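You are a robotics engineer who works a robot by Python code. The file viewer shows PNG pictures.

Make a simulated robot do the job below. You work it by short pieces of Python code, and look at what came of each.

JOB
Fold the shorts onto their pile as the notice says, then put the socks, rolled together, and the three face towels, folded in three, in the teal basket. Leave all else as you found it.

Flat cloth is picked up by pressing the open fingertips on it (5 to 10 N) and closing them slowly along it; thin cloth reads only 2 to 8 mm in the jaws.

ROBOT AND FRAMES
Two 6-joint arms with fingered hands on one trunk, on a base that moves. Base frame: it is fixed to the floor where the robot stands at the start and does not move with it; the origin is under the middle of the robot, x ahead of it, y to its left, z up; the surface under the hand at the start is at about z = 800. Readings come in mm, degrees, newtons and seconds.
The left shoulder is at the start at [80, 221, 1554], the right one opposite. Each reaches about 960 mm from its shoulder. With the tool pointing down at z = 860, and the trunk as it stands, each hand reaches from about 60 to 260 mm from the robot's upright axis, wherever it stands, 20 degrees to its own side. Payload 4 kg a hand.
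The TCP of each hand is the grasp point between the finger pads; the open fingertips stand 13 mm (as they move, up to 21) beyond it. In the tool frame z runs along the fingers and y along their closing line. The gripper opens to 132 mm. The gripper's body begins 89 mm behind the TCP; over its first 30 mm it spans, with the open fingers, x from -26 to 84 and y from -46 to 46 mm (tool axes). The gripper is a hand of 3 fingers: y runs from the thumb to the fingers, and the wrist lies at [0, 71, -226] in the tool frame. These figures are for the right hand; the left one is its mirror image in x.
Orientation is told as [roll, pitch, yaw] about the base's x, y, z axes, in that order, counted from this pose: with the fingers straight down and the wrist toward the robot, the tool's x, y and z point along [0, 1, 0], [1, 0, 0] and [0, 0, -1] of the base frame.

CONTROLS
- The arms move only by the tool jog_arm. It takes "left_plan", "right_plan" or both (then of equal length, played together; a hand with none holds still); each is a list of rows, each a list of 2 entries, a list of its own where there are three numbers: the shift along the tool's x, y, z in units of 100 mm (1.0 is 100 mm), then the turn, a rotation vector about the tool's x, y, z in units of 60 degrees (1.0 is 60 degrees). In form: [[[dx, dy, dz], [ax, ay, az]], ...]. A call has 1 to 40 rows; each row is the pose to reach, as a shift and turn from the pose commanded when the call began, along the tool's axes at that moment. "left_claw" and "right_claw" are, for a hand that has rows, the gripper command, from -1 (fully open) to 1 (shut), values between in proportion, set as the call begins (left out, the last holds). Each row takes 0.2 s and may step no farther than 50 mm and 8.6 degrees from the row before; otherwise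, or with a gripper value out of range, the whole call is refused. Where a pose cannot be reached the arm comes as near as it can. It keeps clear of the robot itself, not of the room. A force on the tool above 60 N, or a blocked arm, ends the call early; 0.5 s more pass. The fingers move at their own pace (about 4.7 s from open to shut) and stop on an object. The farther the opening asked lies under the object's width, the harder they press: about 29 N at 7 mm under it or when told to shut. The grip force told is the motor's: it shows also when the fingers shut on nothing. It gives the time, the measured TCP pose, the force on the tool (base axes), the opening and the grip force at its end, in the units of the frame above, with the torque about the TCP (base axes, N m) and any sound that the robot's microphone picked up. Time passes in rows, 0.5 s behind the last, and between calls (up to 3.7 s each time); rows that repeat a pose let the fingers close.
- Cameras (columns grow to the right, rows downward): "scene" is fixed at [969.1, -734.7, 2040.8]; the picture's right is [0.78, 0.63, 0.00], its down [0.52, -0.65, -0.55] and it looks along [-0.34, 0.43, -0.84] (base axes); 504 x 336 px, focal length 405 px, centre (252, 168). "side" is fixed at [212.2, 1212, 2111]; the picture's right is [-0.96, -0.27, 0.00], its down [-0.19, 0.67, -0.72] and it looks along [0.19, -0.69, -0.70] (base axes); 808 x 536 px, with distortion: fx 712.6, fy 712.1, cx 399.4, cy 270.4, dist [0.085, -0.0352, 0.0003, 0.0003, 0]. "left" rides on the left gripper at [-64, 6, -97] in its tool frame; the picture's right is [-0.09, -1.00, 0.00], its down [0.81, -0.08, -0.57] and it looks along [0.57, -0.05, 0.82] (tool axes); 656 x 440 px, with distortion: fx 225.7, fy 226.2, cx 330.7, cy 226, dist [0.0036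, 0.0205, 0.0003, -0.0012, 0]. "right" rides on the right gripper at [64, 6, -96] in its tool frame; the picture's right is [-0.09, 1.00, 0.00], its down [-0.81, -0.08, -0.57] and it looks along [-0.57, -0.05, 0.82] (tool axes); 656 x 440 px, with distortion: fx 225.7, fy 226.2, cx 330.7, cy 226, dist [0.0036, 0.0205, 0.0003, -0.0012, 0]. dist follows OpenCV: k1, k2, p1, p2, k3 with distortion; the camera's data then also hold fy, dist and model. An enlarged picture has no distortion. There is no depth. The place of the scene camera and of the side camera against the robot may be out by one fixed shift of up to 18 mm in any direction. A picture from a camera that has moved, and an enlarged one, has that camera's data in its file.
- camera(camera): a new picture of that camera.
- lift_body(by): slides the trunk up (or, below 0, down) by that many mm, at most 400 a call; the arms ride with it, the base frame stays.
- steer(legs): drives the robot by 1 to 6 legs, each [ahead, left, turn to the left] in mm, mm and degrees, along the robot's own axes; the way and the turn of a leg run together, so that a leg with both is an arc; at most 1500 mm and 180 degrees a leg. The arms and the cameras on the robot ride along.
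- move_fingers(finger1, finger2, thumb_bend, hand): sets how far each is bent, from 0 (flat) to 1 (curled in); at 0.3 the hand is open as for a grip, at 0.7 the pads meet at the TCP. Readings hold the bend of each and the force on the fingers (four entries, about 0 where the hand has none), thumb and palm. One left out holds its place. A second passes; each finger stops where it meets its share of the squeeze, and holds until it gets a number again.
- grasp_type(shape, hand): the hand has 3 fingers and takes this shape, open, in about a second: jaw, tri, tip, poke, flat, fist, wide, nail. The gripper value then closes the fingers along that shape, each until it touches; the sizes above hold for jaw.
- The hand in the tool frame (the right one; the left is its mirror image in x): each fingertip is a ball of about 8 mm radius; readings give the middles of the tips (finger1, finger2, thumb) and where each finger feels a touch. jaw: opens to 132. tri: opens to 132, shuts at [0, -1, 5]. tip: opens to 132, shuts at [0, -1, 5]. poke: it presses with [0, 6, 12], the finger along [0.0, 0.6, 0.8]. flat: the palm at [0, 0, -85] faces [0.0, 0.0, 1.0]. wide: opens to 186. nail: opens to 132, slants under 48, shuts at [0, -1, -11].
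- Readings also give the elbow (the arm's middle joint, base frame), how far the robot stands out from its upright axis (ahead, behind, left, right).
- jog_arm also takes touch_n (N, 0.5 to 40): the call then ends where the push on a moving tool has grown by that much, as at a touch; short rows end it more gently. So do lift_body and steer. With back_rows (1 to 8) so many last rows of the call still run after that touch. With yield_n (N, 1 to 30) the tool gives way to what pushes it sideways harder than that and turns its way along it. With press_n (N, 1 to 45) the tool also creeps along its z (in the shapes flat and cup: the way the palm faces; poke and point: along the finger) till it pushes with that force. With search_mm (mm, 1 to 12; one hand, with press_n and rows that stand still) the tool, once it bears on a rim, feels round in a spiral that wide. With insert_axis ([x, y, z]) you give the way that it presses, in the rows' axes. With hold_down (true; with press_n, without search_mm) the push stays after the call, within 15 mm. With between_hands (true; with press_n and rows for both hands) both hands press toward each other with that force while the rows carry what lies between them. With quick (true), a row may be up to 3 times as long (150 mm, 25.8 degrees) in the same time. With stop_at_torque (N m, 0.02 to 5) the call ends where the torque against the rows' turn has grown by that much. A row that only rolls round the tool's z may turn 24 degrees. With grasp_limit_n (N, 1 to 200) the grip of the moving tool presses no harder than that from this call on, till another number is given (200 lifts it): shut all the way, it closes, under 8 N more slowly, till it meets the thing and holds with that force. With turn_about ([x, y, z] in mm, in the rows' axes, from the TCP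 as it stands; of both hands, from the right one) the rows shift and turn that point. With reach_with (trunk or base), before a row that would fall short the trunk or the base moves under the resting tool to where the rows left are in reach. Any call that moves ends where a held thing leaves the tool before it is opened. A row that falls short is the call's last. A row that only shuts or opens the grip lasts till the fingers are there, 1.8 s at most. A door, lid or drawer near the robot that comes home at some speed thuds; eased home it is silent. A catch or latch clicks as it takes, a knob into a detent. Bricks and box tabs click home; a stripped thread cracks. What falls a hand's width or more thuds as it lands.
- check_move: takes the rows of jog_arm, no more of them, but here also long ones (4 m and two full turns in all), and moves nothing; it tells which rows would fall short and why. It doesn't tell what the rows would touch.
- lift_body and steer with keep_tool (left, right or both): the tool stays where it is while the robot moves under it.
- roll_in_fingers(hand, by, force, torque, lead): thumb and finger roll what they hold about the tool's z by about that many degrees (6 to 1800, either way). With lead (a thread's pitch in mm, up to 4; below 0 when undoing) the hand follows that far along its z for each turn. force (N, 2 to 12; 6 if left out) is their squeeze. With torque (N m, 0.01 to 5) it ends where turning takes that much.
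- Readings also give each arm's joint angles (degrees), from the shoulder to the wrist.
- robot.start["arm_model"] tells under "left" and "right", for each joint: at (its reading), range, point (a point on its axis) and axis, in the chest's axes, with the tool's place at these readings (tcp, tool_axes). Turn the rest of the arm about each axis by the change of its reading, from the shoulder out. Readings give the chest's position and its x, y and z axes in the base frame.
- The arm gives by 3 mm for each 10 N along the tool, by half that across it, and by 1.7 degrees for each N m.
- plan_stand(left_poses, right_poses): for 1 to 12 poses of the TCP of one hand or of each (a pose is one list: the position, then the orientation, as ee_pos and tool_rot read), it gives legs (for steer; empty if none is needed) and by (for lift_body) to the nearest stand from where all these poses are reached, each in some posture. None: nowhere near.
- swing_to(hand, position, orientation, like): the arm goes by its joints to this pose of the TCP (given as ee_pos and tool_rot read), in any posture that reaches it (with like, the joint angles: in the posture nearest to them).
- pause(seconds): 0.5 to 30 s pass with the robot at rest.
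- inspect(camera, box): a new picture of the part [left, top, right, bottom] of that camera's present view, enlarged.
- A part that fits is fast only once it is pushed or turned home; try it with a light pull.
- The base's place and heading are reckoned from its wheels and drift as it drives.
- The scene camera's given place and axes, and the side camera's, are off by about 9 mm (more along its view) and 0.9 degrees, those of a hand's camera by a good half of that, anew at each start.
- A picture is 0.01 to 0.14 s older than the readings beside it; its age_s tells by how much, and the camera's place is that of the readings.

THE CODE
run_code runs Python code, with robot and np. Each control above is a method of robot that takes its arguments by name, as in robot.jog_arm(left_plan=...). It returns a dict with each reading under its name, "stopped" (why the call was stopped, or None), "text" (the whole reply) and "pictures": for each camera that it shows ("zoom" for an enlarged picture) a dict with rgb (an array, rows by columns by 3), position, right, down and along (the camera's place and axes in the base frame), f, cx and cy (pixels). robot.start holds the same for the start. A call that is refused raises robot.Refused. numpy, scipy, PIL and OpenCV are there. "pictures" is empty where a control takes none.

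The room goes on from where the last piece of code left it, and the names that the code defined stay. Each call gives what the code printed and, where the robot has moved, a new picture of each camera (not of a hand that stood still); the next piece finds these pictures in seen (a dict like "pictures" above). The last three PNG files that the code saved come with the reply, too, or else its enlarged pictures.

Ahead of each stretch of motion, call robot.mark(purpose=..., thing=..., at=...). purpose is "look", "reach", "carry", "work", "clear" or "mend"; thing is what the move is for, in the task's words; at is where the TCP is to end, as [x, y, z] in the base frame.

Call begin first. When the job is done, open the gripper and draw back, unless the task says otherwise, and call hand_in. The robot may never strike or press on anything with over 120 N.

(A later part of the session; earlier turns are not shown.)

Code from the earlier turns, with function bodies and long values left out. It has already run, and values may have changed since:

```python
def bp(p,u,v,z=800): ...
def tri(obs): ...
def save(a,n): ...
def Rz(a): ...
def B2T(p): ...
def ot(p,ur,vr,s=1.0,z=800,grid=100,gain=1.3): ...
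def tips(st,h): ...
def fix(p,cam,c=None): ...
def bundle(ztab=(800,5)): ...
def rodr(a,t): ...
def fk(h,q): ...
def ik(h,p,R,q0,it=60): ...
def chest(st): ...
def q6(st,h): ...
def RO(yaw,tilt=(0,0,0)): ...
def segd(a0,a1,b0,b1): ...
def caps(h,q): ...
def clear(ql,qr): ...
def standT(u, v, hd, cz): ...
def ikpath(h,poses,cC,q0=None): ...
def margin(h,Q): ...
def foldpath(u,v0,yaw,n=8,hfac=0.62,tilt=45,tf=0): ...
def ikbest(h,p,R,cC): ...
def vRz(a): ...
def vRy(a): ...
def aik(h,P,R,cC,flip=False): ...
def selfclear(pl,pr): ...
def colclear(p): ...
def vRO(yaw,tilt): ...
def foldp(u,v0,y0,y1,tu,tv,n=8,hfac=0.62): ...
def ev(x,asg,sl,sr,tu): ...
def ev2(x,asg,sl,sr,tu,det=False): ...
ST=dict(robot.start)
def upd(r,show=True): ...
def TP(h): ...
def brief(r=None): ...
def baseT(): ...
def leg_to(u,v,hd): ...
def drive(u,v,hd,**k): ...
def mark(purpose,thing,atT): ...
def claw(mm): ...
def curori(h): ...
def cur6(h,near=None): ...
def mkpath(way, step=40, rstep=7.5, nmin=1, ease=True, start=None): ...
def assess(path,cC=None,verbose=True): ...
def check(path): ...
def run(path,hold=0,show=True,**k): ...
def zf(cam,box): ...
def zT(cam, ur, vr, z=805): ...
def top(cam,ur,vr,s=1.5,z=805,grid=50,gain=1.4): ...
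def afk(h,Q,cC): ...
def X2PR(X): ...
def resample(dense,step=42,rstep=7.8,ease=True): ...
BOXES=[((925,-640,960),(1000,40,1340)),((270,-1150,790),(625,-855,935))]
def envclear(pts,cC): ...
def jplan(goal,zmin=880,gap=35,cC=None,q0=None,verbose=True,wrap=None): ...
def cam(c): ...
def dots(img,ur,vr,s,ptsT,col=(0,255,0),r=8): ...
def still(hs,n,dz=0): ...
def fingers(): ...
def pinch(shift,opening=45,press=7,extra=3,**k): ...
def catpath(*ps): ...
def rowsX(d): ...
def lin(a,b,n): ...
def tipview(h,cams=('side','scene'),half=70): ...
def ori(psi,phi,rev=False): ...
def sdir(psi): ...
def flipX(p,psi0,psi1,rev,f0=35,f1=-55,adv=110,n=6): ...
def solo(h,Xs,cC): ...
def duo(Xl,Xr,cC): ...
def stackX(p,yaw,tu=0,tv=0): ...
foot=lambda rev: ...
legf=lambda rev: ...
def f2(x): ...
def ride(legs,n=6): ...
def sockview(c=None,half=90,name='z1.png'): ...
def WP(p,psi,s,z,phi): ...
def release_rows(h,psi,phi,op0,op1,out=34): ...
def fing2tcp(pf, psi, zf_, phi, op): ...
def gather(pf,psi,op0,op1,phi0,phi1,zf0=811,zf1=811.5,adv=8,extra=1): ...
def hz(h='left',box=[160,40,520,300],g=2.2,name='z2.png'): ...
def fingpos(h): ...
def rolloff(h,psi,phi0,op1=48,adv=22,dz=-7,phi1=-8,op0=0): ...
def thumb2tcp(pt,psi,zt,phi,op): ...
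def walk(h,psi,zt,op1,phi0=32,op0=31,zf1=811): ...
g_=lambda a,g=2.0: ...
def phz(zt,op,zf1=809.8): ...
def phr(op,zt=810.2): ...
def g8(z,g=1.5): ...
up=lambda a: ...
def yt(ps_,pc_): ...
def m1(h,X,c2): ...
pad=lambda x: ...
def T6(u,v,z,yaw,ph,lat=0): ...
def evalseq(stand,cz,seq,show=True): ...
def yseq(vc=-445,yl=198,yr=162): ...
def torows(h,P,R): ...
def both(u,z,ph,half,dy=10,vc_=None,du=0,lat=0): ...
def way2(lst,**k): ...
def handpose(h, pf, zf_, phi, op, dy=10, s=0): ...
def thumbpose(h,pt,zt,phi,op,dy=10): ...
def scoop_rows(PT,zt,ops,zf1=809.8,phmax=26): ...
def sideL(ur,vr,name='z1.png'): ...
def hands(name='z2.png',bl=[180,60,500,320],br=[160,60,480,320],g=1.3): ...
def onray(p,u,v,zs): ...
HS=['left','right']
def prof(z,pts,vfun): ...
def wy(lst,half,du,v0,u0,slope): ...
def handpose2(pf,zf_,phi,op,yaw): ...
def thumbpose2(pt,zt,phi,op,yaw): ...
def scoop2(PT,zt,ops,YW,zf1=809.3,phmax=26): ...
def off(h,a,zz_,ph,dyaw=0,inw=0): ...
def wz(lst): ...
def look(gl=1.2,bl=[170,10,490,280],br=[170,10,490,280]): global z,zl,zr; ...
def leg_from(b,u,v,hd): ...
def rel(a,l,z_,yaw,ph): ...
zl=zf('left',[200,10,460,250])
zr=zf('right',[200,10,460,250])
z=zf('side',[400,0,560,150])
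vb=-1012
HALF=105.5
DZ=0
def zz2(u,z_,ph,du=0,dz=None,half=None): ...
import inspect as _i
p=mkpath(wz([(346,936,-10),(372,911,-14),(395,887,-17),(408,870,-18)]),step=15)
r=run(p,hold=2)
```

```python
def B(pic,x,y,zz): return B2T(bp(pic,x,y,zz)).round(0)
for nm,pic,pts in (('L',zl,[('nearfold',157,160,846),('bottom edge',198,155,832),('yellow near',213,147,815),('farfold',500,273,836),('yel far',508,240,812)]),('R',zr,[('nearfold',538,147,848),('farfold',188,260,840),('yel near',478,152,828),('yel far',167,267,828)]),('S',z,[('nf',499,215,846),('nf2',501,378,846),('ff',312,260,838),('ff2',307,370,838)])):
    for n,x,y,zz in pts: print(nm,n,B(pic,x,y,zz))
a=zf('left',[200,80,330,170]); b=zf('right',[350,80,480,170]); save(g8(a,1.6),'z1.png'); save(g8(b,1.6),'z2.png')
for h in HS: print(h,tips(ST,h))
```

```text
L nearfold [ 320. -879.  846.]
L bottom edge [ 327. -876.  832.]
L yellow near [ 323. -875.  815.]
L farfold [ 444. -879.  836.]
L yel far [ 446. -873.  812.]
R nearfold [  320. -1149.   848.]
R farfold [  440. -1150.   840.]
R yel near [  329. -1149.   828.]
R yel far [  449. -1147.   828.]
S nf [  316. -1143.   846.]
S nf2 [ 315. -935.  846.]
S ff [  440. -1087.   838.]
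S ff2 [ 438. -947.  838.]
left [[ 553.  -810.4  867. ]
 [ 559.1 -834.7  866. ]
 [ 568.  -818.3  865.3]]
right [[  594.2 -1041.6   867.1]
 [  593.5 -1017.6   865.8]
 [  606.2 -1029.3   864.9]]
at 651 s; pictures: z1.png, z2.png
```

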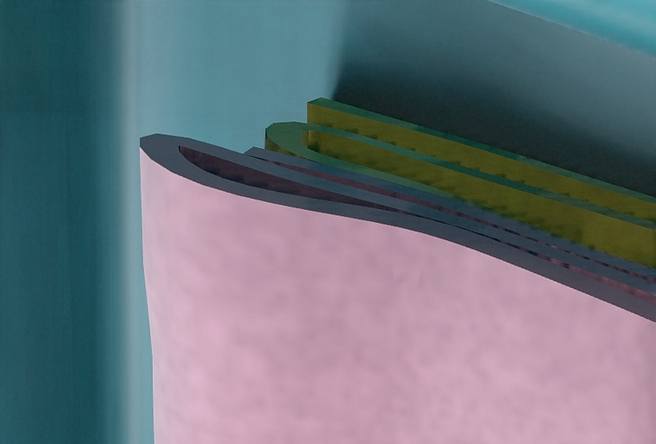

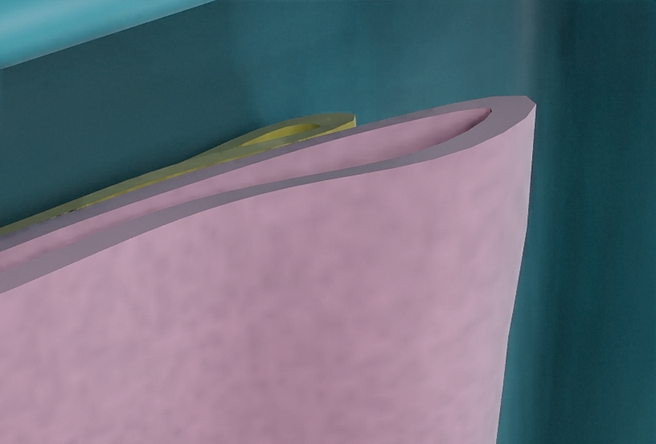

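```python
PF={h:np.array(fingpos(h)) for h in HS}; print(PF)
YWr={'left':189,'right':172}
def relrows(h,PF,zf_):
    pf=PF[h][:2]; z0=PF[h][2]
    seq=[(0,z0-2,-16,6),(1,z0-6,-13,12),(3,zf_+1,-10,18),(10,zf_,-7,22),(20,zf_,-6,22),(30,zf_,-6,22),(37,zf_+3,-6,22)]
    return np.array([handpose2(pf+[d,0],zz,ph,op,YWr[h]) for d,zz,ph,op in seq])
W={h:relrows(h,PF,853) for h in HS}
print(W['left'].round(1)); print(W['right'].round(1))
p={h:X2PR(W[h]) for h in HS}
assess(p); r=check(p); print(r['text'])
```

```text
{'left': array([ 403.2, -907.3,  866.5]), 'right': array([  404.1, -1117.8,   866.4])}
[[ 415.  -905.6  866.3  189.     0.    16. ]
 [ 418.8 -905.1  862.2  189.     0.    13. ]
 [ 423.6 -904.6  856.   189.     0.    10. ]
 [ 432.4 -904.3  855.7  189.     0.     7. ]
 [ 442.4 -904.3  856.   189.     0.     6. ]
 [ 452.4 -904.3  856.   189.     0.     6. ]
 [ 459.4 -904.3  859.   189.     0.     6. ]]
[[  415.9 -1119.3   866.2   172.      0.     16. ]
 [  419.7 -1119.7   862.2   172.      0.     13. ]
 [  424.5 -1120.2   856.    172.      0.     10. ]
 [  433.4 -1120.4   855.7   172.      0.      7. ]
 [  443.3 -1120.4   856.    172.      0.      6. ]
 [  453.3 -1120.4   856.    172.      0.      6. ]
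 [  460.3 -1120.4   859.    172.      0.      6. ]]
rows 7 arm gap 73 at 0; left margins [ 93.  93.  21. 147.  51.  17.] col 191; right margins [ 95.  92.  22. 149.  51.  15.] col 191; 
every row is in reach
left fingertips at the last pose, as now bent (base frame): [[604.0, -799.0, 855.0], [611.0, -822.0, 855.0], [618.0, -807.0, 857.0]]
right fingertips at the last pose, as now bent (base frame): [[645.0, -1035.0, 854.0], [644.0, -1011.0, 854.0], [657.0, -1023.0, 855.0]]
every row is in reach
left fingertips at the last pose, as now bent (base frame): [[604.0, -799.0, 855.0], [611.0, -822.0, 855.0], [618.0, -807.0, 857.0]]
right fingertips at the last pose, as now bent (base frame): [[645.0, -1035.0, 854.0], [644.0, -1011.0, 854.0], [657.0, -1023.0, 855.0]]
at 651 s; pictures: scene, side
```

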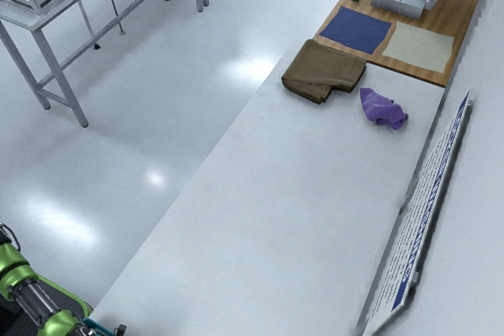

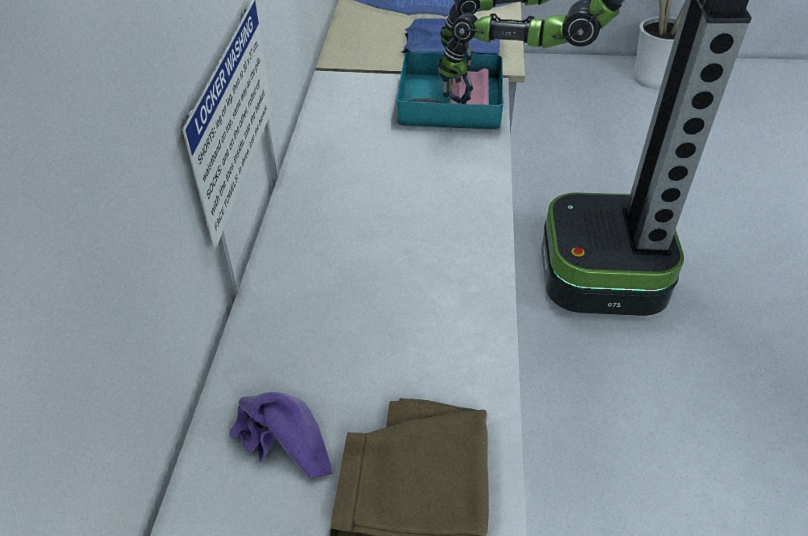

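```python
mark('clear','pink face towel',[452,vb,856])
p={h:X2PR(W[h][:6]) for h in HS}
r=run(p,hold=1,left_claw=claw(22),right_claw=claw(22)); look()
```

```text
t=653.3 stopped=None
  left T=[ 452.2 -904.   856.4] rpy=[  -1.   -6. -171.] F=[-0.2 -0.1 -0.7] open=22.1 gf=0.0 q=[ -14.   29.   55.  -16.  -53. -152.]
  right T=[  452.4 -1120.6   855.5] rpy=[  1.  -6. 172.] F=[-0.3  0.8 -0.2] open=22.6 gf=0.1 q=[ -12.   28.   56.  -15.  -53. -154.]
  base T=[ -208. -1008.] hd=0.2 cz=1473
  left joints allow a turn about the tool's z of: [10.0, -50.0] | right joints allow a turn about the tool's z of: [60.0, -10.0]
at 653 s; pictures: scene, right, left, side, z1.png, z2.png, z3.png
```

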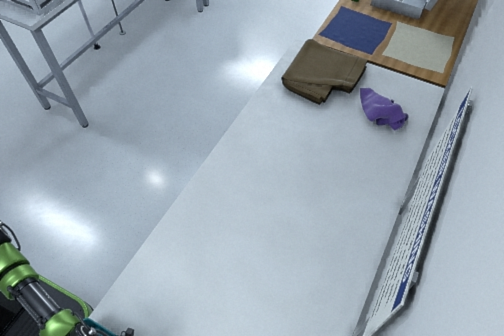

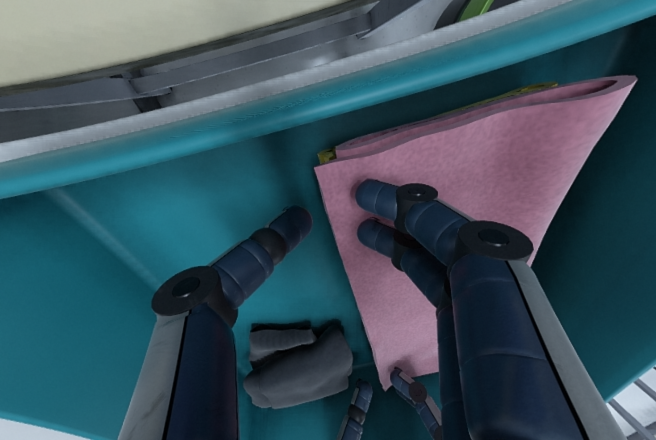

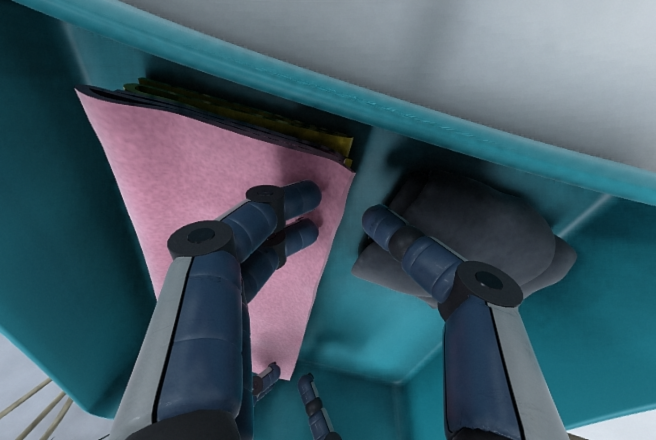

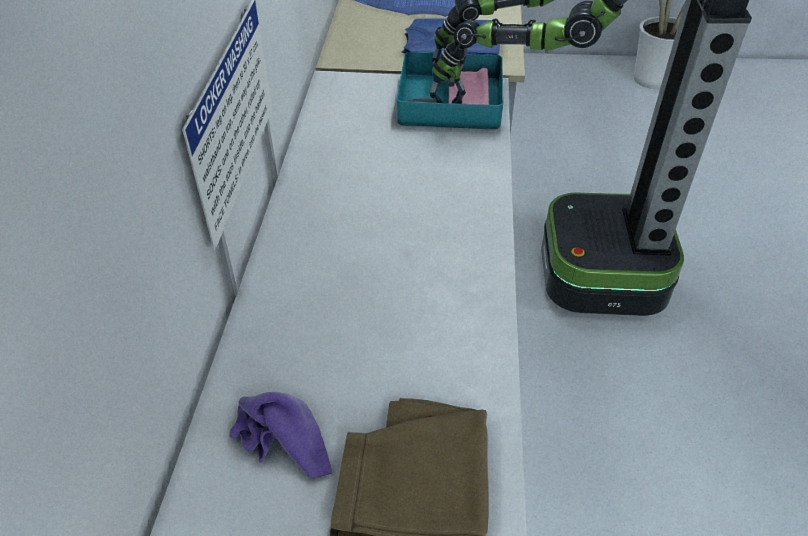

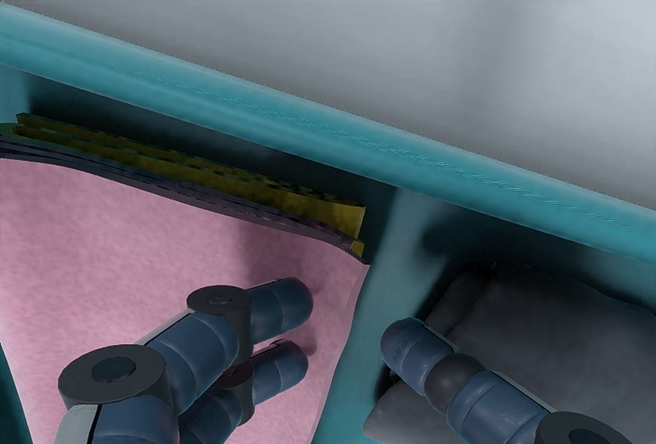

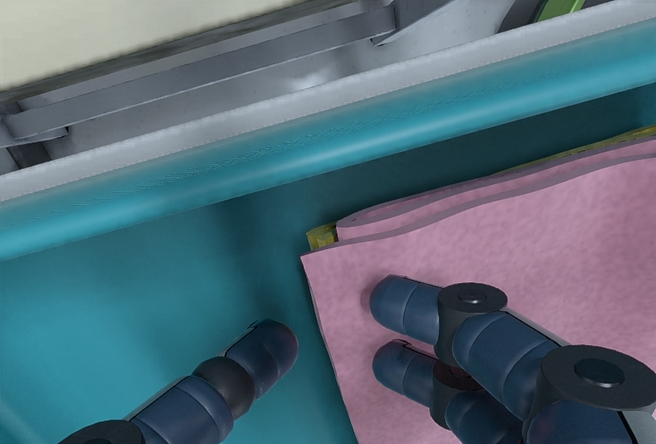

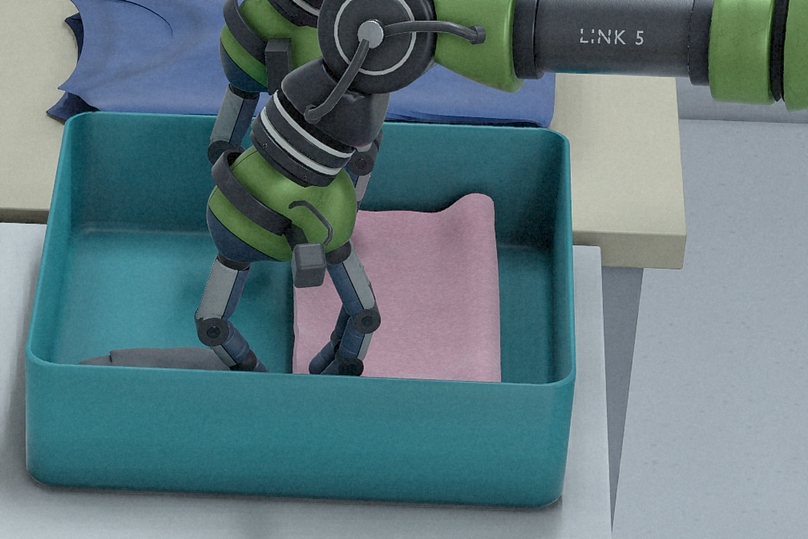

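```python
zs=zf('side',[215,380,345,490]); zc=zf('scene',[345,75,425,140])
save(g8(zs,1.4),'z1.png'); save(g8(zc,1.4),'z2.png')
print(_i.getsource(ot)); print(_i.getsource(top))
a=ot(zs,(590,900),(200,480),2,812); b=ot(zc,(590,900),(200,480),2,812)
print(type(a))
save(np.hstack([np.array(a),np.array(b)]),'z3.png')
```

```text
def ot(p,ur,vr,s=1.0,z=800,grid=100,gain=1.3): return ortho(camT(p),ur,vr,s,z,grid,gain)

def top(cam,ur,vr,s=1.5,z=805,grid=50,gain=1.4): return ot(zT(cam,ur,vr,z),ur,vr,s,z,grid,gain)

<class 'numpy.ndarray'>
at 653 s; pictures: z1.png, z2.png, z3.png
```

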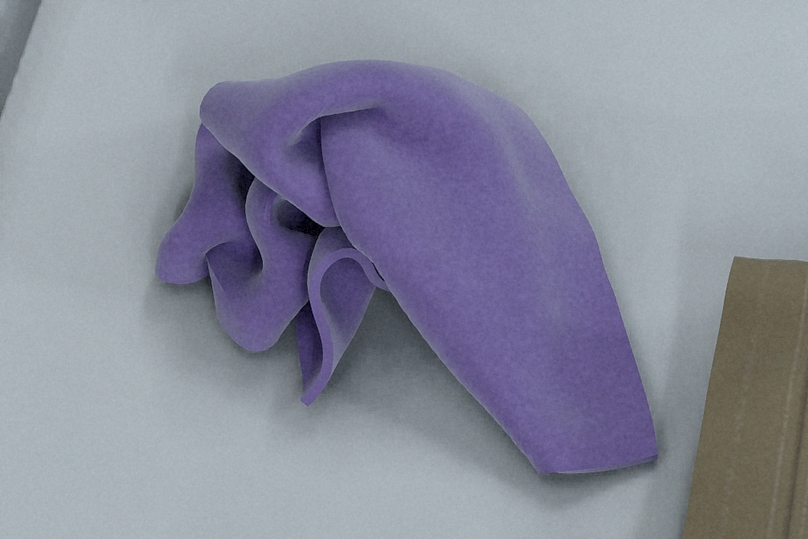

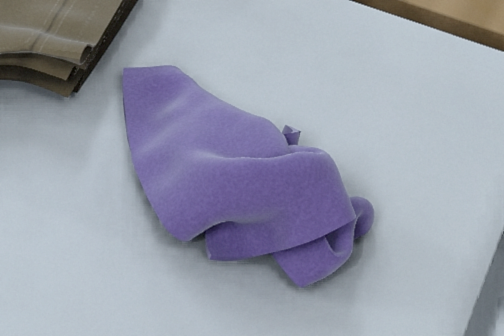

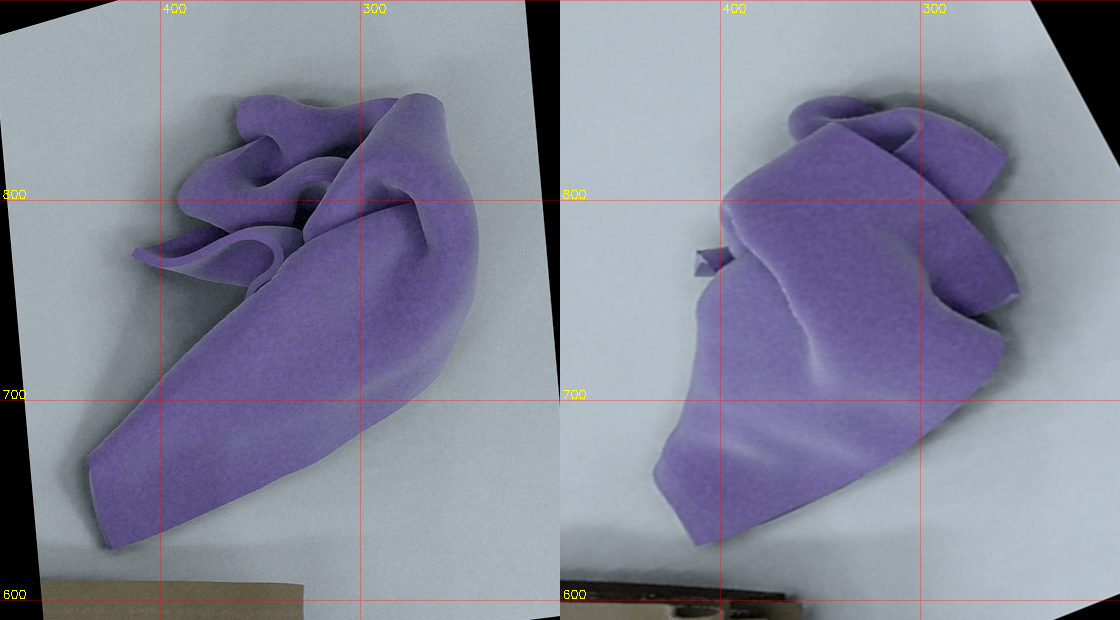

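```python
for nm,a,b in (('A',(657,457),(123,68)),('A2',(540,472),(175,66)),('C',(307,403),(284,128)),('top',(325,225),(325,152)),('D',(165,270),(365,205))):
    X,e=tri([(zs,*a),(zc,*b)]); print(nm,B2T(X).round(0),np.round(e,1))
print(B(zc,208,258,803),B(zc,208,258,815),B(zc,185,240,815),B(zc,302,287,803))
for st in [(100,200,0),(100,200,10),(60,200,15),(100,180,20),(120,160,25),(100,120,25)]:
  for cz in (1250,1350,1450):
    w=evalseq(st,cz,[('g',T6(660,402,812,205,0),T6(775,275,820,180,0))],show=False); print(st,cz,round(w),end=' | ')
  print()
```

```text
A [626. 420. 804.] [0.6 0.6]
A2 [668. 435. 812.] [4.3 4.3]
C [768. 412. 811.] [5.5 5.5]
top [787. 354. 851.] [12.7 12.7]
D [844. 358. 815.] [2.2 2.2]
[752. 259. 803.] [753. 248. 815.] [731. 257. 815.] [824. 265. 803.]
(100, 200, 0) 1250 19 | (100, 200, 0) 1350 23 | (100, 200, 0) 1450 -2 | 
(100, 200, 10) 1250 20 | (100, 200, 10) 1350 26 | (100, 200, 10) 1450 14 | 
(60, 200, 15) 1250 19 | (60, 200, 15) 1350 24 | (60, 200, 15) 1450 8 | 
(100, 180, 20) 1250 19 | (100, 180, 20) 1350 24 | (100, 180, 20) 1450 27 | 
(120, 160, 25) 1250 17 | (120, 160, 25) 1350 22 | (120, 160, 25) 1450 29 | 
(100, 120, 25) 1250 13 | (100, 120, 25) 1350 18 | (100, 120, 25) 1450 21 |
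at 653 s; pictures: none, as the robot has not moved
```

```python
seq=[('g1',T6(655,402,812,212,0),T6(775,275,820,180,0)),('g2',T6(655,402,812,212,0),T6(775,275,820,200,0)),('g3',T6(655,402,812,200,0),T6(775,275,820,160,0)),('g4',T6(655,402,812,225,-8),T6(775,275,820,215,0)),('hi',T6(650,420,980,212,0),T6(770,240,980,195,0))]
for st,cz in [((100,180,20),1400),((110,110,25),1400),((130,60,30),1400),((100,180,20),1473)]:
    print(st,cz); evalseq(st,cz,seq)
print(BOXES)
```

```text
(100, 180, 20) 1400
g1       L  36(J6) R  30(J6) gap  19 col 155 env  -6 [ -26.   18.   75.  -27.  -62. -136.] [ -11.   24.   67.  -23.  -58. -142.]
g2       L  36(J6) R   3(J6) gap  40 col 155 env  -6 [ -26.   18.   75.  -27.  -62. -136.] [  -9.   22.   70.   -7.  -53. -169.]
g3       L  21(J6) R  34(J3) gap  17 col 153 env  -6 [ -24.   17.   77.  -18.  -57. -151.] [ -13.   27.   63.  -34.  -67. -120.]
g4       L  36(J3) R   2(J6) gap  22 col 175 env  -6 [ -27.   26.   64.  -31.  -73. -126.] [ -7.  22.  70.   7. -53. 170.]
hi       L  23(J6) R   2(J6) gap  76 col 168 env 162 [ -24.   22.   98.  -22.  -86. -149.] [  -6.   24.   95.   -7.  -79. -170.]
(110, 110, 25) 1400
g1       L  28(J6) R  37(J3) gap  22 col 163 env  -6 [ -23.   20.   73.  -22.  -58. -144.] [ -13.   26.   64.  -27.  -60. -135.]
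g2       L  28(J6) R  11(J6) gap  41 col 163 env  -6 [ -23.   20.   73.  -22.  -58. -144.] [ -10.   24.   67.  -12.  -53. -161.]
g3       L  12(J6) R  29(J3) gap  24 col 161 env  -6 [ -21.   19.   74.  -13.  -54. -160.] [ -14.   30.   58.  -36.  -69. -113.]
g4       L  33(J3) R  -6(J6) gap  22 col 182 env  -6 [ -24.   27.   62.  -29.  -68. -132.] [ -8.  24.  68.   1. -51. 178.]
hi       L  16(J6) R   8(J6) gap  76 col 176 env 162 [ -21.   24.   95.  -18.  -82. -156.] [  -8.   24.   94.  -12.  -80. -164.]
(130, 60, 30) 1400
g1       L  21(J6) R  38(J3) gap  22 col 166 env  -6 [ -22.   21.   71.  -18.  -56. -151.] [ -13.   25.   65.  -30.  -62. -130.]
g2       L  21(J6) R  18(J6) gap  41 col 166 env  -6 [ -22.   21.   71.  -18.  -56. -151.] [ -11.   23.   69.  -16.  -55. -154.]
g3       L   5(J6) R  30(J3) gap  24 col 166 env  -6 [ -20.   20.   72.   -8.  -53. -167.] [ -14.   29.   59.  -38.  -72. -109.]
g4       L  32(J3) R  -3(J6) gap  22 col 184 env  -6 [ -24.   28.   61.  -27.  -65. -137.] [  -9.   22.   70.   -3.  -52. -175.]
hi       L  11(J6) R  13(J6) gap  76 col 179 env 162 [ -20.   25.   94.  -14.  -80. -161.] [  -9.   23.   96.  -15.  -82. -159.]
(100, 180, 20) 1473
g1       L  29(J3) R  20(J3) gap  21 col 162 env  -6 [ -26.   21.   59.  -31.  -50. -128.] [ -11.   27.   50.  -28.  -45. -134.]
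g2       L  29(J3) R   6(J6) gap  41 col 162 env  -6 [ -26.   21.   59.  -31.  -50. -128.] [  -9.   25.   53.   -9.  -39. -166.]
g3       L  27(J6) R  13(J3) gap  20 col 159 env  -6 [ -24.   19.   61.  -22.  -45. -145.] [ -13.   31.   43.  -39.  -55. -109.]
g4       L  15(J3) R   5(J6) gap  22 col 186 env  -6 [ -27.   30.   45.  -35.  -60. -117.] [ -7.  25.  53.   9. -39. 167.]
hi       L  27(J6) R   3(J6) gap  76 col 158 env 162 [ -24.   19.   90.  -23.  -76. -145.] [  -6.   20.   88.   -8.  -68. -169.]
[((925, -640, 960), (1000, 40, 1340)), ((270, -1168, 790), (614, -846, 902))]
at 653 s; pictures: none, as the robot has not moved
```

```python
S2=(105,120,20)
def rel2now(X,S,b=None):
    b=baseT() if b is None else b; X=np.array(X,float).copy(); d=b[2]-S[2]
    X[:3]=Rz(np.radians(d))@(X[:3]-[S[0],S[1],0])+[b[0],b[1],0]; X[3]+=d
    X[4:6]=(Rz(np.radians(d))@[X[4],X[5],0])[:2]; return X
hl=rel2now(T6(640,415,1020,210,0),S2); hr=rel2now(T6(760,245,1020,190,0),S2); print(hl.round(),hr.round())
evalseq(S2,1473,[('hov',T6(640,415,1020,210,0),T6(760,245,1020,190,0))])
evalseq(S2,1400,seq)
way={'left':[T6(452,-905,900,189,-5),T6(440,-912,965,189.5,-2),hl],'right':[T6(452,-1120,900,172,-5),T6(453,-1119,965,171,-2),hr]}
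p=mkpath(way,step=35); assess(p); r=check(p); ok='every row' in r['text']; print(ok)
if ok:
    mark('clear','pink face towel',hl[:3]); r=run(p,left_claw=claw(37),right_claw=claw(37))
    ride([leg_to(*S2)]); look(bl=[130,10,530,300],br=[130,10,530,300])
```

```text
[ 396. -911. 1020.  190.    0.    0.] [  451. -1112.  1020.   170.     0.     0.]
hov      L  16(J6) R  15(J6) gap  65 col 162 env 191 [ -17.   18.   98.  -17.  -80. -156.] [ -14.   25.   87.  -16.  -75. -157.]
g1       L  28(J6) R  29(J3) gap  22 col 159 env  -6 [ -19.   17.   76.  -23.  -60. -144.] [ -17.   30.   58.  -27.  -57. -135.]
g2       L  28(J6) R  11(J6) gap  41 col 159 env  -6 [ -19.   17.   76.  -23.  -60. -144.] [ -14.   28.   62.  -12.  -51. -161.]
g3       L  13(J6) R  21(J3) gap  23 col 157 env  -6 [ -17.   16.   78.  -13.  -56. -159.] [ -18.   34.   52.  -37.  -66. -112.]
g4       L  40(J3) R  -5(J6) gap  22 col 178 env  -6 [ -20.   24.   66.  -29.  -71. -132.] [-13.  27.  62.   2. -49. 177.]
hi       L  17(J6) R   8(J6) gap  76 col 173 env 162 [ -17.   21.   99.  -18.  -84. -155.] [ -12.   27.   90.  -11.  -78. -164.]
rows 6 arm gap 63 at 4; left margins [ 90.  85.  30. 147.  36.  16.] col 165; right margins [ 93.  91.  32. 148.  40.  15.] col 189; 
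every row is in reach
left fingertips at the last pose, as now bent (base frame): [[528.0, -824.0, 1015.0], [536.0, -846.0, 1015.0], [569.0, -821.0, 1016.0]]
right fingertips at the last pose, as now bent (base frame): [[620.0, -1027.0, 1015.0], [620.0, -1003.0, 1015.0], [659.0, -1015.0, 1016.0]]
True
t=655.0 stopped=None
  left T=[ 395.5 -911.7 1020.2] rpy=[   0.   -0. -170.] F=[-0.2  0.  -0.1] open=35.6 gf=0.1 q=[ -17.   18.   98.  -17.  -80. -156.]
  right T=[  450.7 -1111.5  1020.3] rpy=[  0.  -0. 170.] F=[ 0.   0.  -0.2] open=36.7 gf=0.0 q=[ -14.   25.   88.  -16.  -76. -157.]
  base T=[ -208. -1008.] hd=0.2 cz=1473
  left joints allow a turn about the tool's z of: [10.0, -70.0] | right joints allow a turn about the tool's z of: [80.0, -10.0]
[-129. -828.    4.] [[468.0, -698.0, 1020.0], [534.0, -894.0, 1020.0]] [[110.0, -558.0], [141.0, -1067.0], [161.0, -810.0]]
[ -60. -644.    7.] [[528.0, -480.0, 1020.0], [606.0, -672.0, 1020.0]] [[163.0, -361.0], [223.0, -867.0], [228.0, -610.0]]
[  -2. -457.   10.] [[575.0, -259.0, 1020.0], [664.0, -446.0, 1020.0]] [[204.0, -161.0], [293.0, -664.0], [283.0, -406.0]]
[  44. -267.   13.] [[610.0, -36.0, 1020.0], [709.0, -218.0, 1020.0]] [[233.0, 40.0], [352.0, -456.0], [327.0, -200.0]]
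[ 80. -74.  17.] [[631.0, 189.0, 1020.0], [741.0, 13.0, 1020.0]] [[251.0, 243.0], [398.0, -245.0], [358.0, 9.0]]
[105. 120.  20.] [[640.0, 415.0, 1020.0], [760.0, 245.0, 1020.0]] [[257.0, 447.0], [432.0, -32.0], [378.0, 219.0]]
at 655 s; pictures: scene, right, left, side, z1.png, z2.png, z3.png
```

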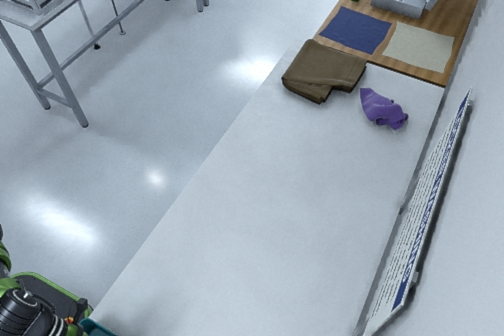

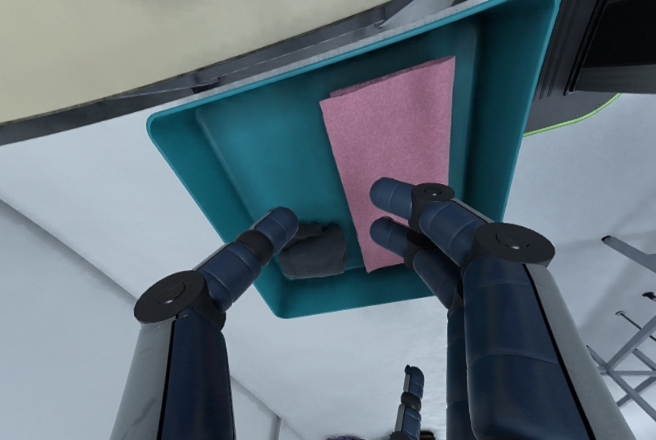

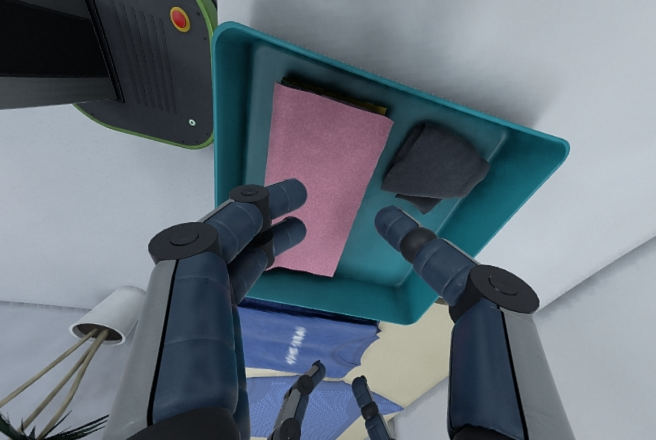

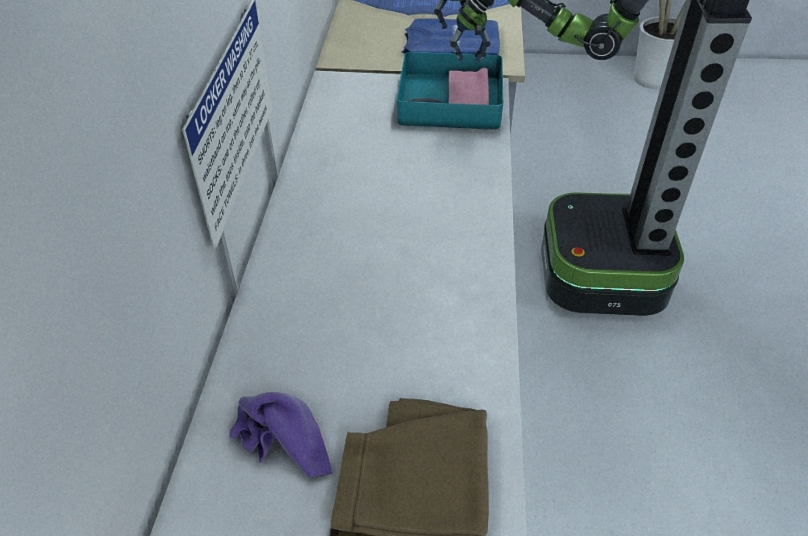

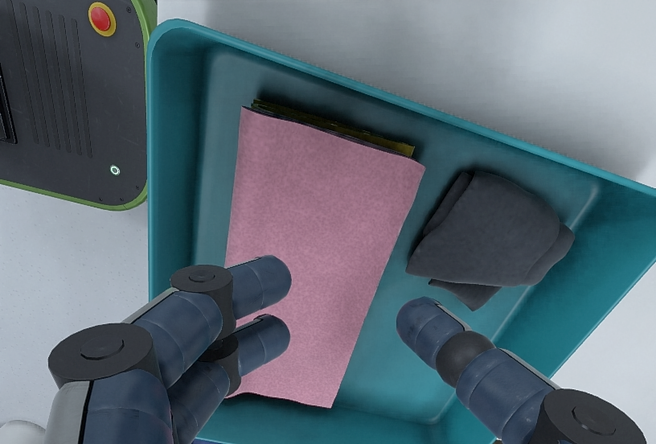

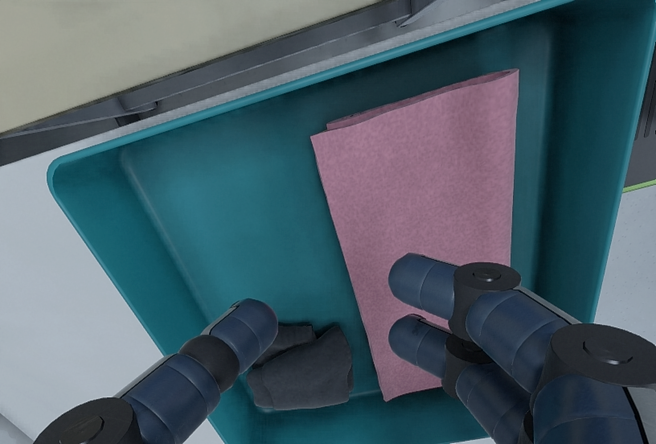

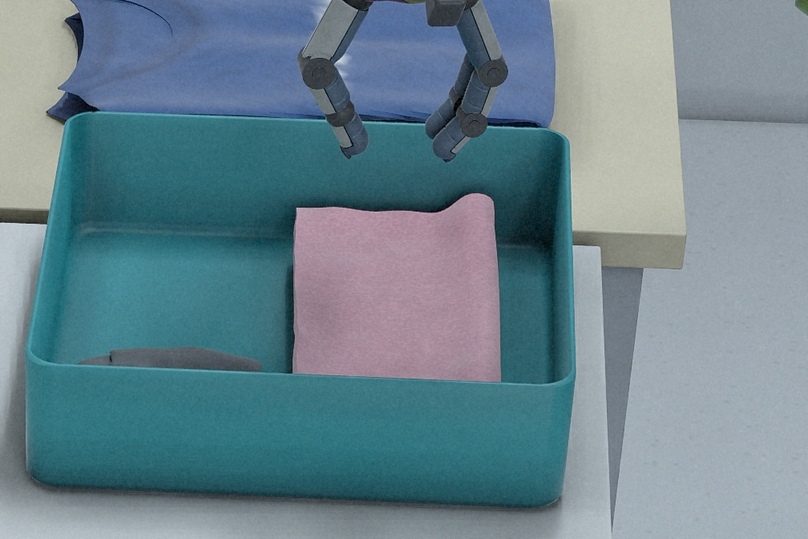

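```python
X,e=tri([(zl,331,408),(zr,311,136)]); print('far right',B2T(X).round(0),e)
X,e=tri([(zl,425,166),(zr,384,401)]); print('far left',B2T(X).round(0),e)
print(B(zl,241,108,845),B(zr,519,69,852))
mark('reach','purple face towel',[640,415,950])
r=drive(*S2)
if not r['stopped']:
    r=upd(robot.lift_body(by=-70))
    pl=cam('left'); pr=cam('right')
    save(np.hstack([top('left',(590,900),(200,480),2,815),top('right',(590,900),(200,480),2,815)]),'z1.png')
```

```text
far right [  455. -1148.   838.] [0.017275341642117716, 0.01727534164210336]
far left [ 451. -880.  843.] [0.9053743574521592, 0.905374357452117]
[ 318. -879.  845.] [  323. -1150.   852.]
t=661.2 stopped=None
  left T=[ 604.   432.8 1020.6] rpy=[   0.   -0. -148.] F=[-0.2 -0.5 -0.3] open=35.6 gf=0.1 q=[ -17.   18.   98.  -17.  -80. -156.]
  right T=[ 727.4  266.5 1020.3] rpy=[   0.    0. -168.] F=[-0.5  0.9 -0.1] open=36.7 gf=0.1 q=[ -14.   25.   88.  -16.  -76. -157.]
  base T=[ 76. 127.] hd=21.6 cz=1473
t=662.8 stopped=None
  left T=[603.7 433.6 951.1] rpy=[   0.   -0. -148.] F=[-0.5 -0.5 -0.6] open=35.6 gf=0.0 q=[ -17.   18.   98.  -17.  -80. -156.]
  right T=[727.4 267.4 951. ] rpy=[   0.    0. -168.] F=[0.  0.6 0.1] open=36.7 gf=0.1 q=[ -14.   25.   88.  -16.  -76. -157.]
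  base T=[ 76. 127.] hd=21.6 cz=1403
at 663 s; pictures: scene, right, left, side, z1.png
```

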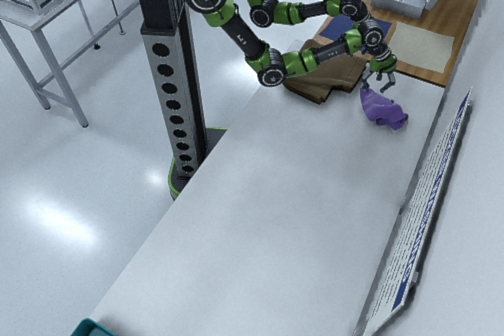

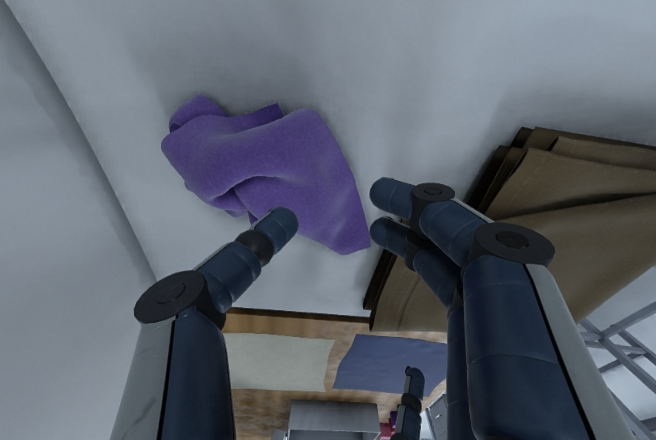

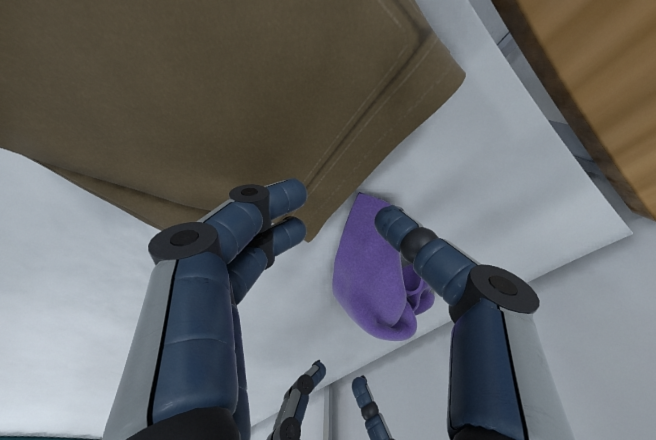

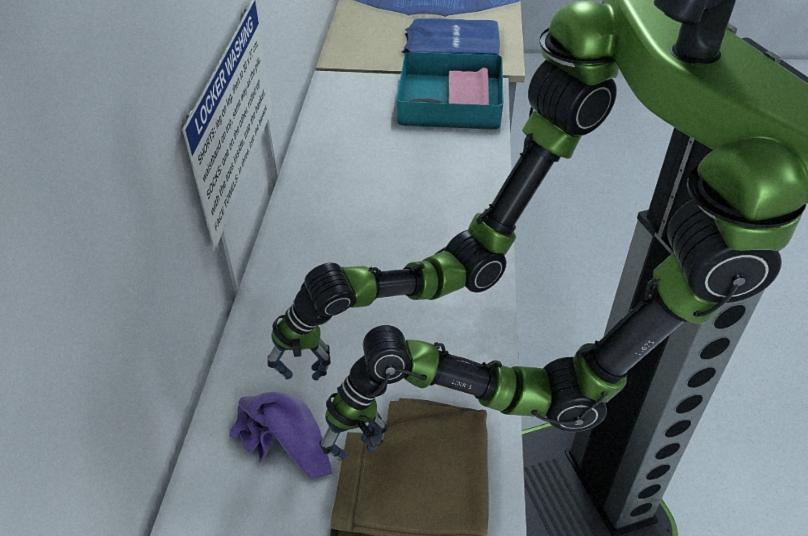

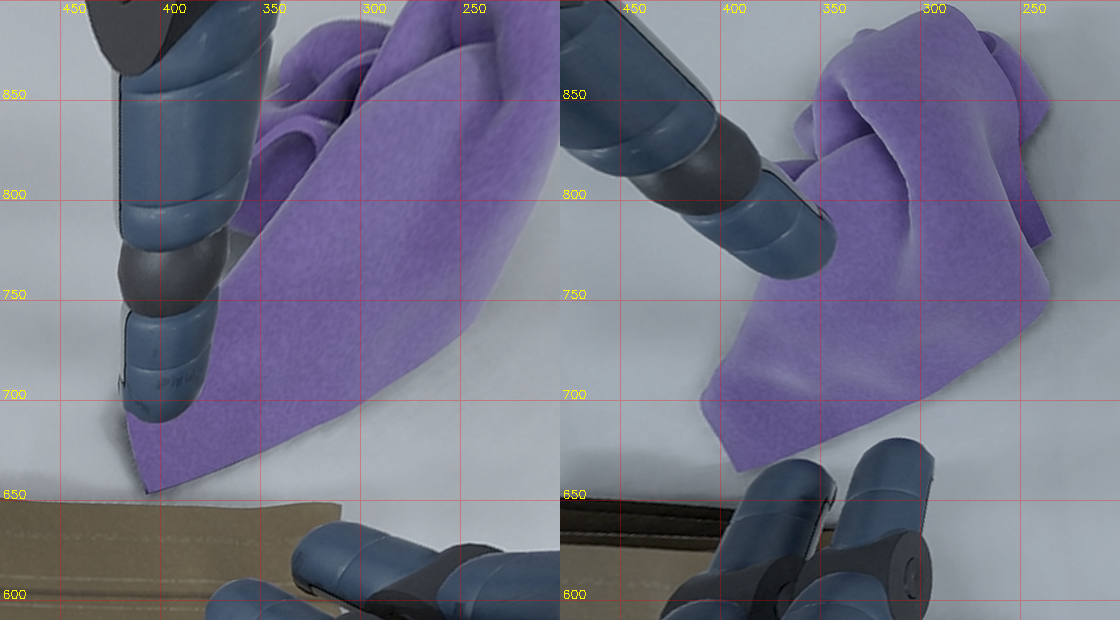

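```python
zl=zf('left',[290,180,480,350]); zr=zf('right',[140,80,400,265]); zr2=zf('right',[210,85,340,160])
save(g8(zl,1.5),'z1.png'); save(g8(zr,1.5),'z2.png'); save(g8(zr2,1.7),'z3.png')
```

```text
at 663 s; pictures: z1.png, z2.png, z3.png
```

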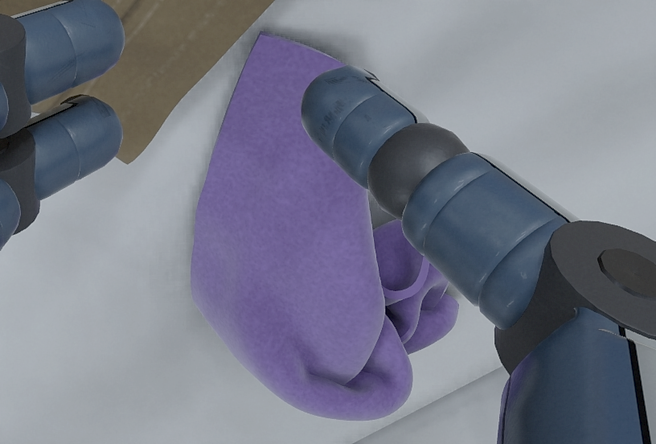

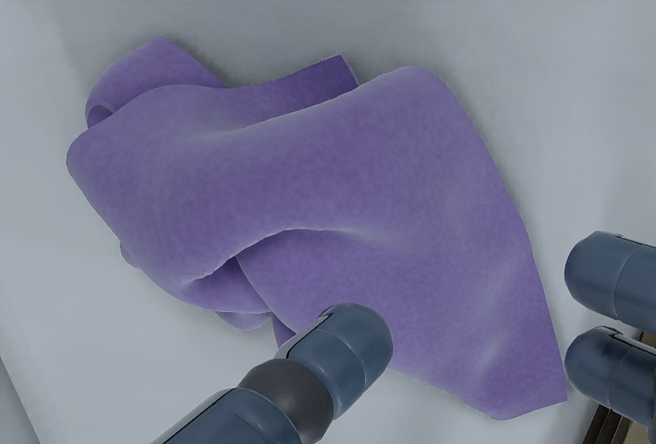

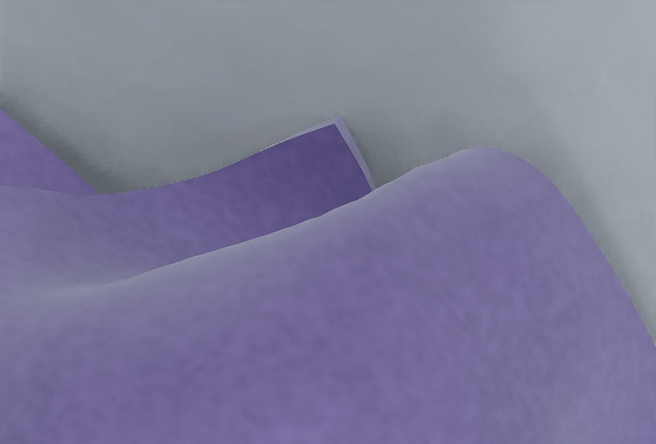

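```python
X,e=tri([(zl,262,34),(zr,568,400)]); A_=B2T(X); print('A',A_.round(1),e)
for zz in (803,808,815,825): print(zz,B(zr2,338,119,zz),B(zc,208,258,zz),'| ridge',B(zr2,490,148,zz+15),B(zc,187,240,zz+15))
X,e=tri([(zl,193,290),(zr,430,72)]); print('ridge',B2T(X).round(1),e)
X,e=tri([(zl,310,376),(zr,365,236)]); print('dimple?',B2T(X).round(1),e)
X,e=tri([(zl,348,385),(zr,236,258)]); print('crease',B2T(X).round(1),e)
X,e=tri([(zl,128,163),(seen['right'],529,127)]); print('shorts corner',B2T(X).round(1),e)
print(B(zl,128,163,845),B(pl,466,75,845))
```

```text
A [659.5 402.1 802.5] [0.40416944819352474, 0.40416944819332074]
803 [784. 235. 803.] [752. 259. 803.] | ridge [754. 235. 818.] [733. 255. 818.]
808 [783. 235. 808.] [752. 254. 808.] | ridge [754. 234. 823.] [733. 250. 823.]
815 [782. 234. 815.] [753. 248. 815.] | ridge [753. 234. 830.] [734. 243. 830.]
825 [780. 232. 825.] [753. 238. 825.] | ridge [752. 232. 840.] [734. 234. 840.]
ridge [747.1 237.7 800.6] [2.6656797840502606, 2.6656797840501483]
dimple? [771.5 287.4 871.3] [8.764493632243136, 8.764493632243145]
crease [808.  293.5 870.4] [1.8162472781302454, 1.8162472781302634]
shorts corner [613.9 270.  841.6] [58.586168542999296, 58.58616854299937]
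[636. 333. 845.] [642. 536. 845.]
at 663 s; pictures: none, as the robot has not moved
```

```python
way={'left':[T6(650,405,930,208,-3),T6(684,384,880,205,-6)],'right':[T6(765,240,935,188,0),T6(790,222,885,184,0)]}
p=mkpath(way,step=30); assess(p); r=check(p); ok='every row' in r['text']; print(ok)
if ok:
    mark('reach','purple face towel',[684,384,880]); r=run(p,hold=1,left_claw=claw(32))
    pl=cam('left'); pr=cam('right')
    zl=zf('left',[230,100,490,340]); zr=zf('right',[170,110,490,330]); save(g8(zl,1.5),'z1.png'); save(g8(zr,1.5),'z2.png')
```

```text
rows 5 arm gap 37 at 4; left margins [ 85.  88.  36. 146.  37.  17.] col 172; right margins [ 95.  93.  44. 146.  41.  15.] col 194; 
every row is in reach
left fingertips at the last pose, as now bent (base frame): [[578.0, 493.0, 877.0], [592.0, 473.0, 876.0], [628.0, 514.0, 872.0]]
right fingertips at the last pose, as now bent (base frame): [[717.0, 339.0, 879.0], [711.0, 362.0, 879.0], [766.0, 364.0, 880.0]]
True
t=664.6 stopped=None
  left T=[684.  383.6 879.2] rpy=[  -2.   -5. -155.] F=[-0.3 -0.1 -0.3] open=31.7 gf=0.1 q=[ -22.   32.   66.  -18.  -67. -153.]
  right T=[789.6 221.4 884.1] rpy=[   0.    0. -176.] F=[-0.8  0.2  0.6] open=36.7 gf=0.1 q=[  -7.   28.   71.  -18.  -63. -153.]
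  base T=[ 76. 127.] hd=21.6 cz=1403
  left joints allow a turn about the tool's z of: [10.0, -70.0] | right joints allow a turn about the tool's z of: [90.0, -10.0]
at 665 s; pictures: scene, right, left, side, z1.png, z2.png
```

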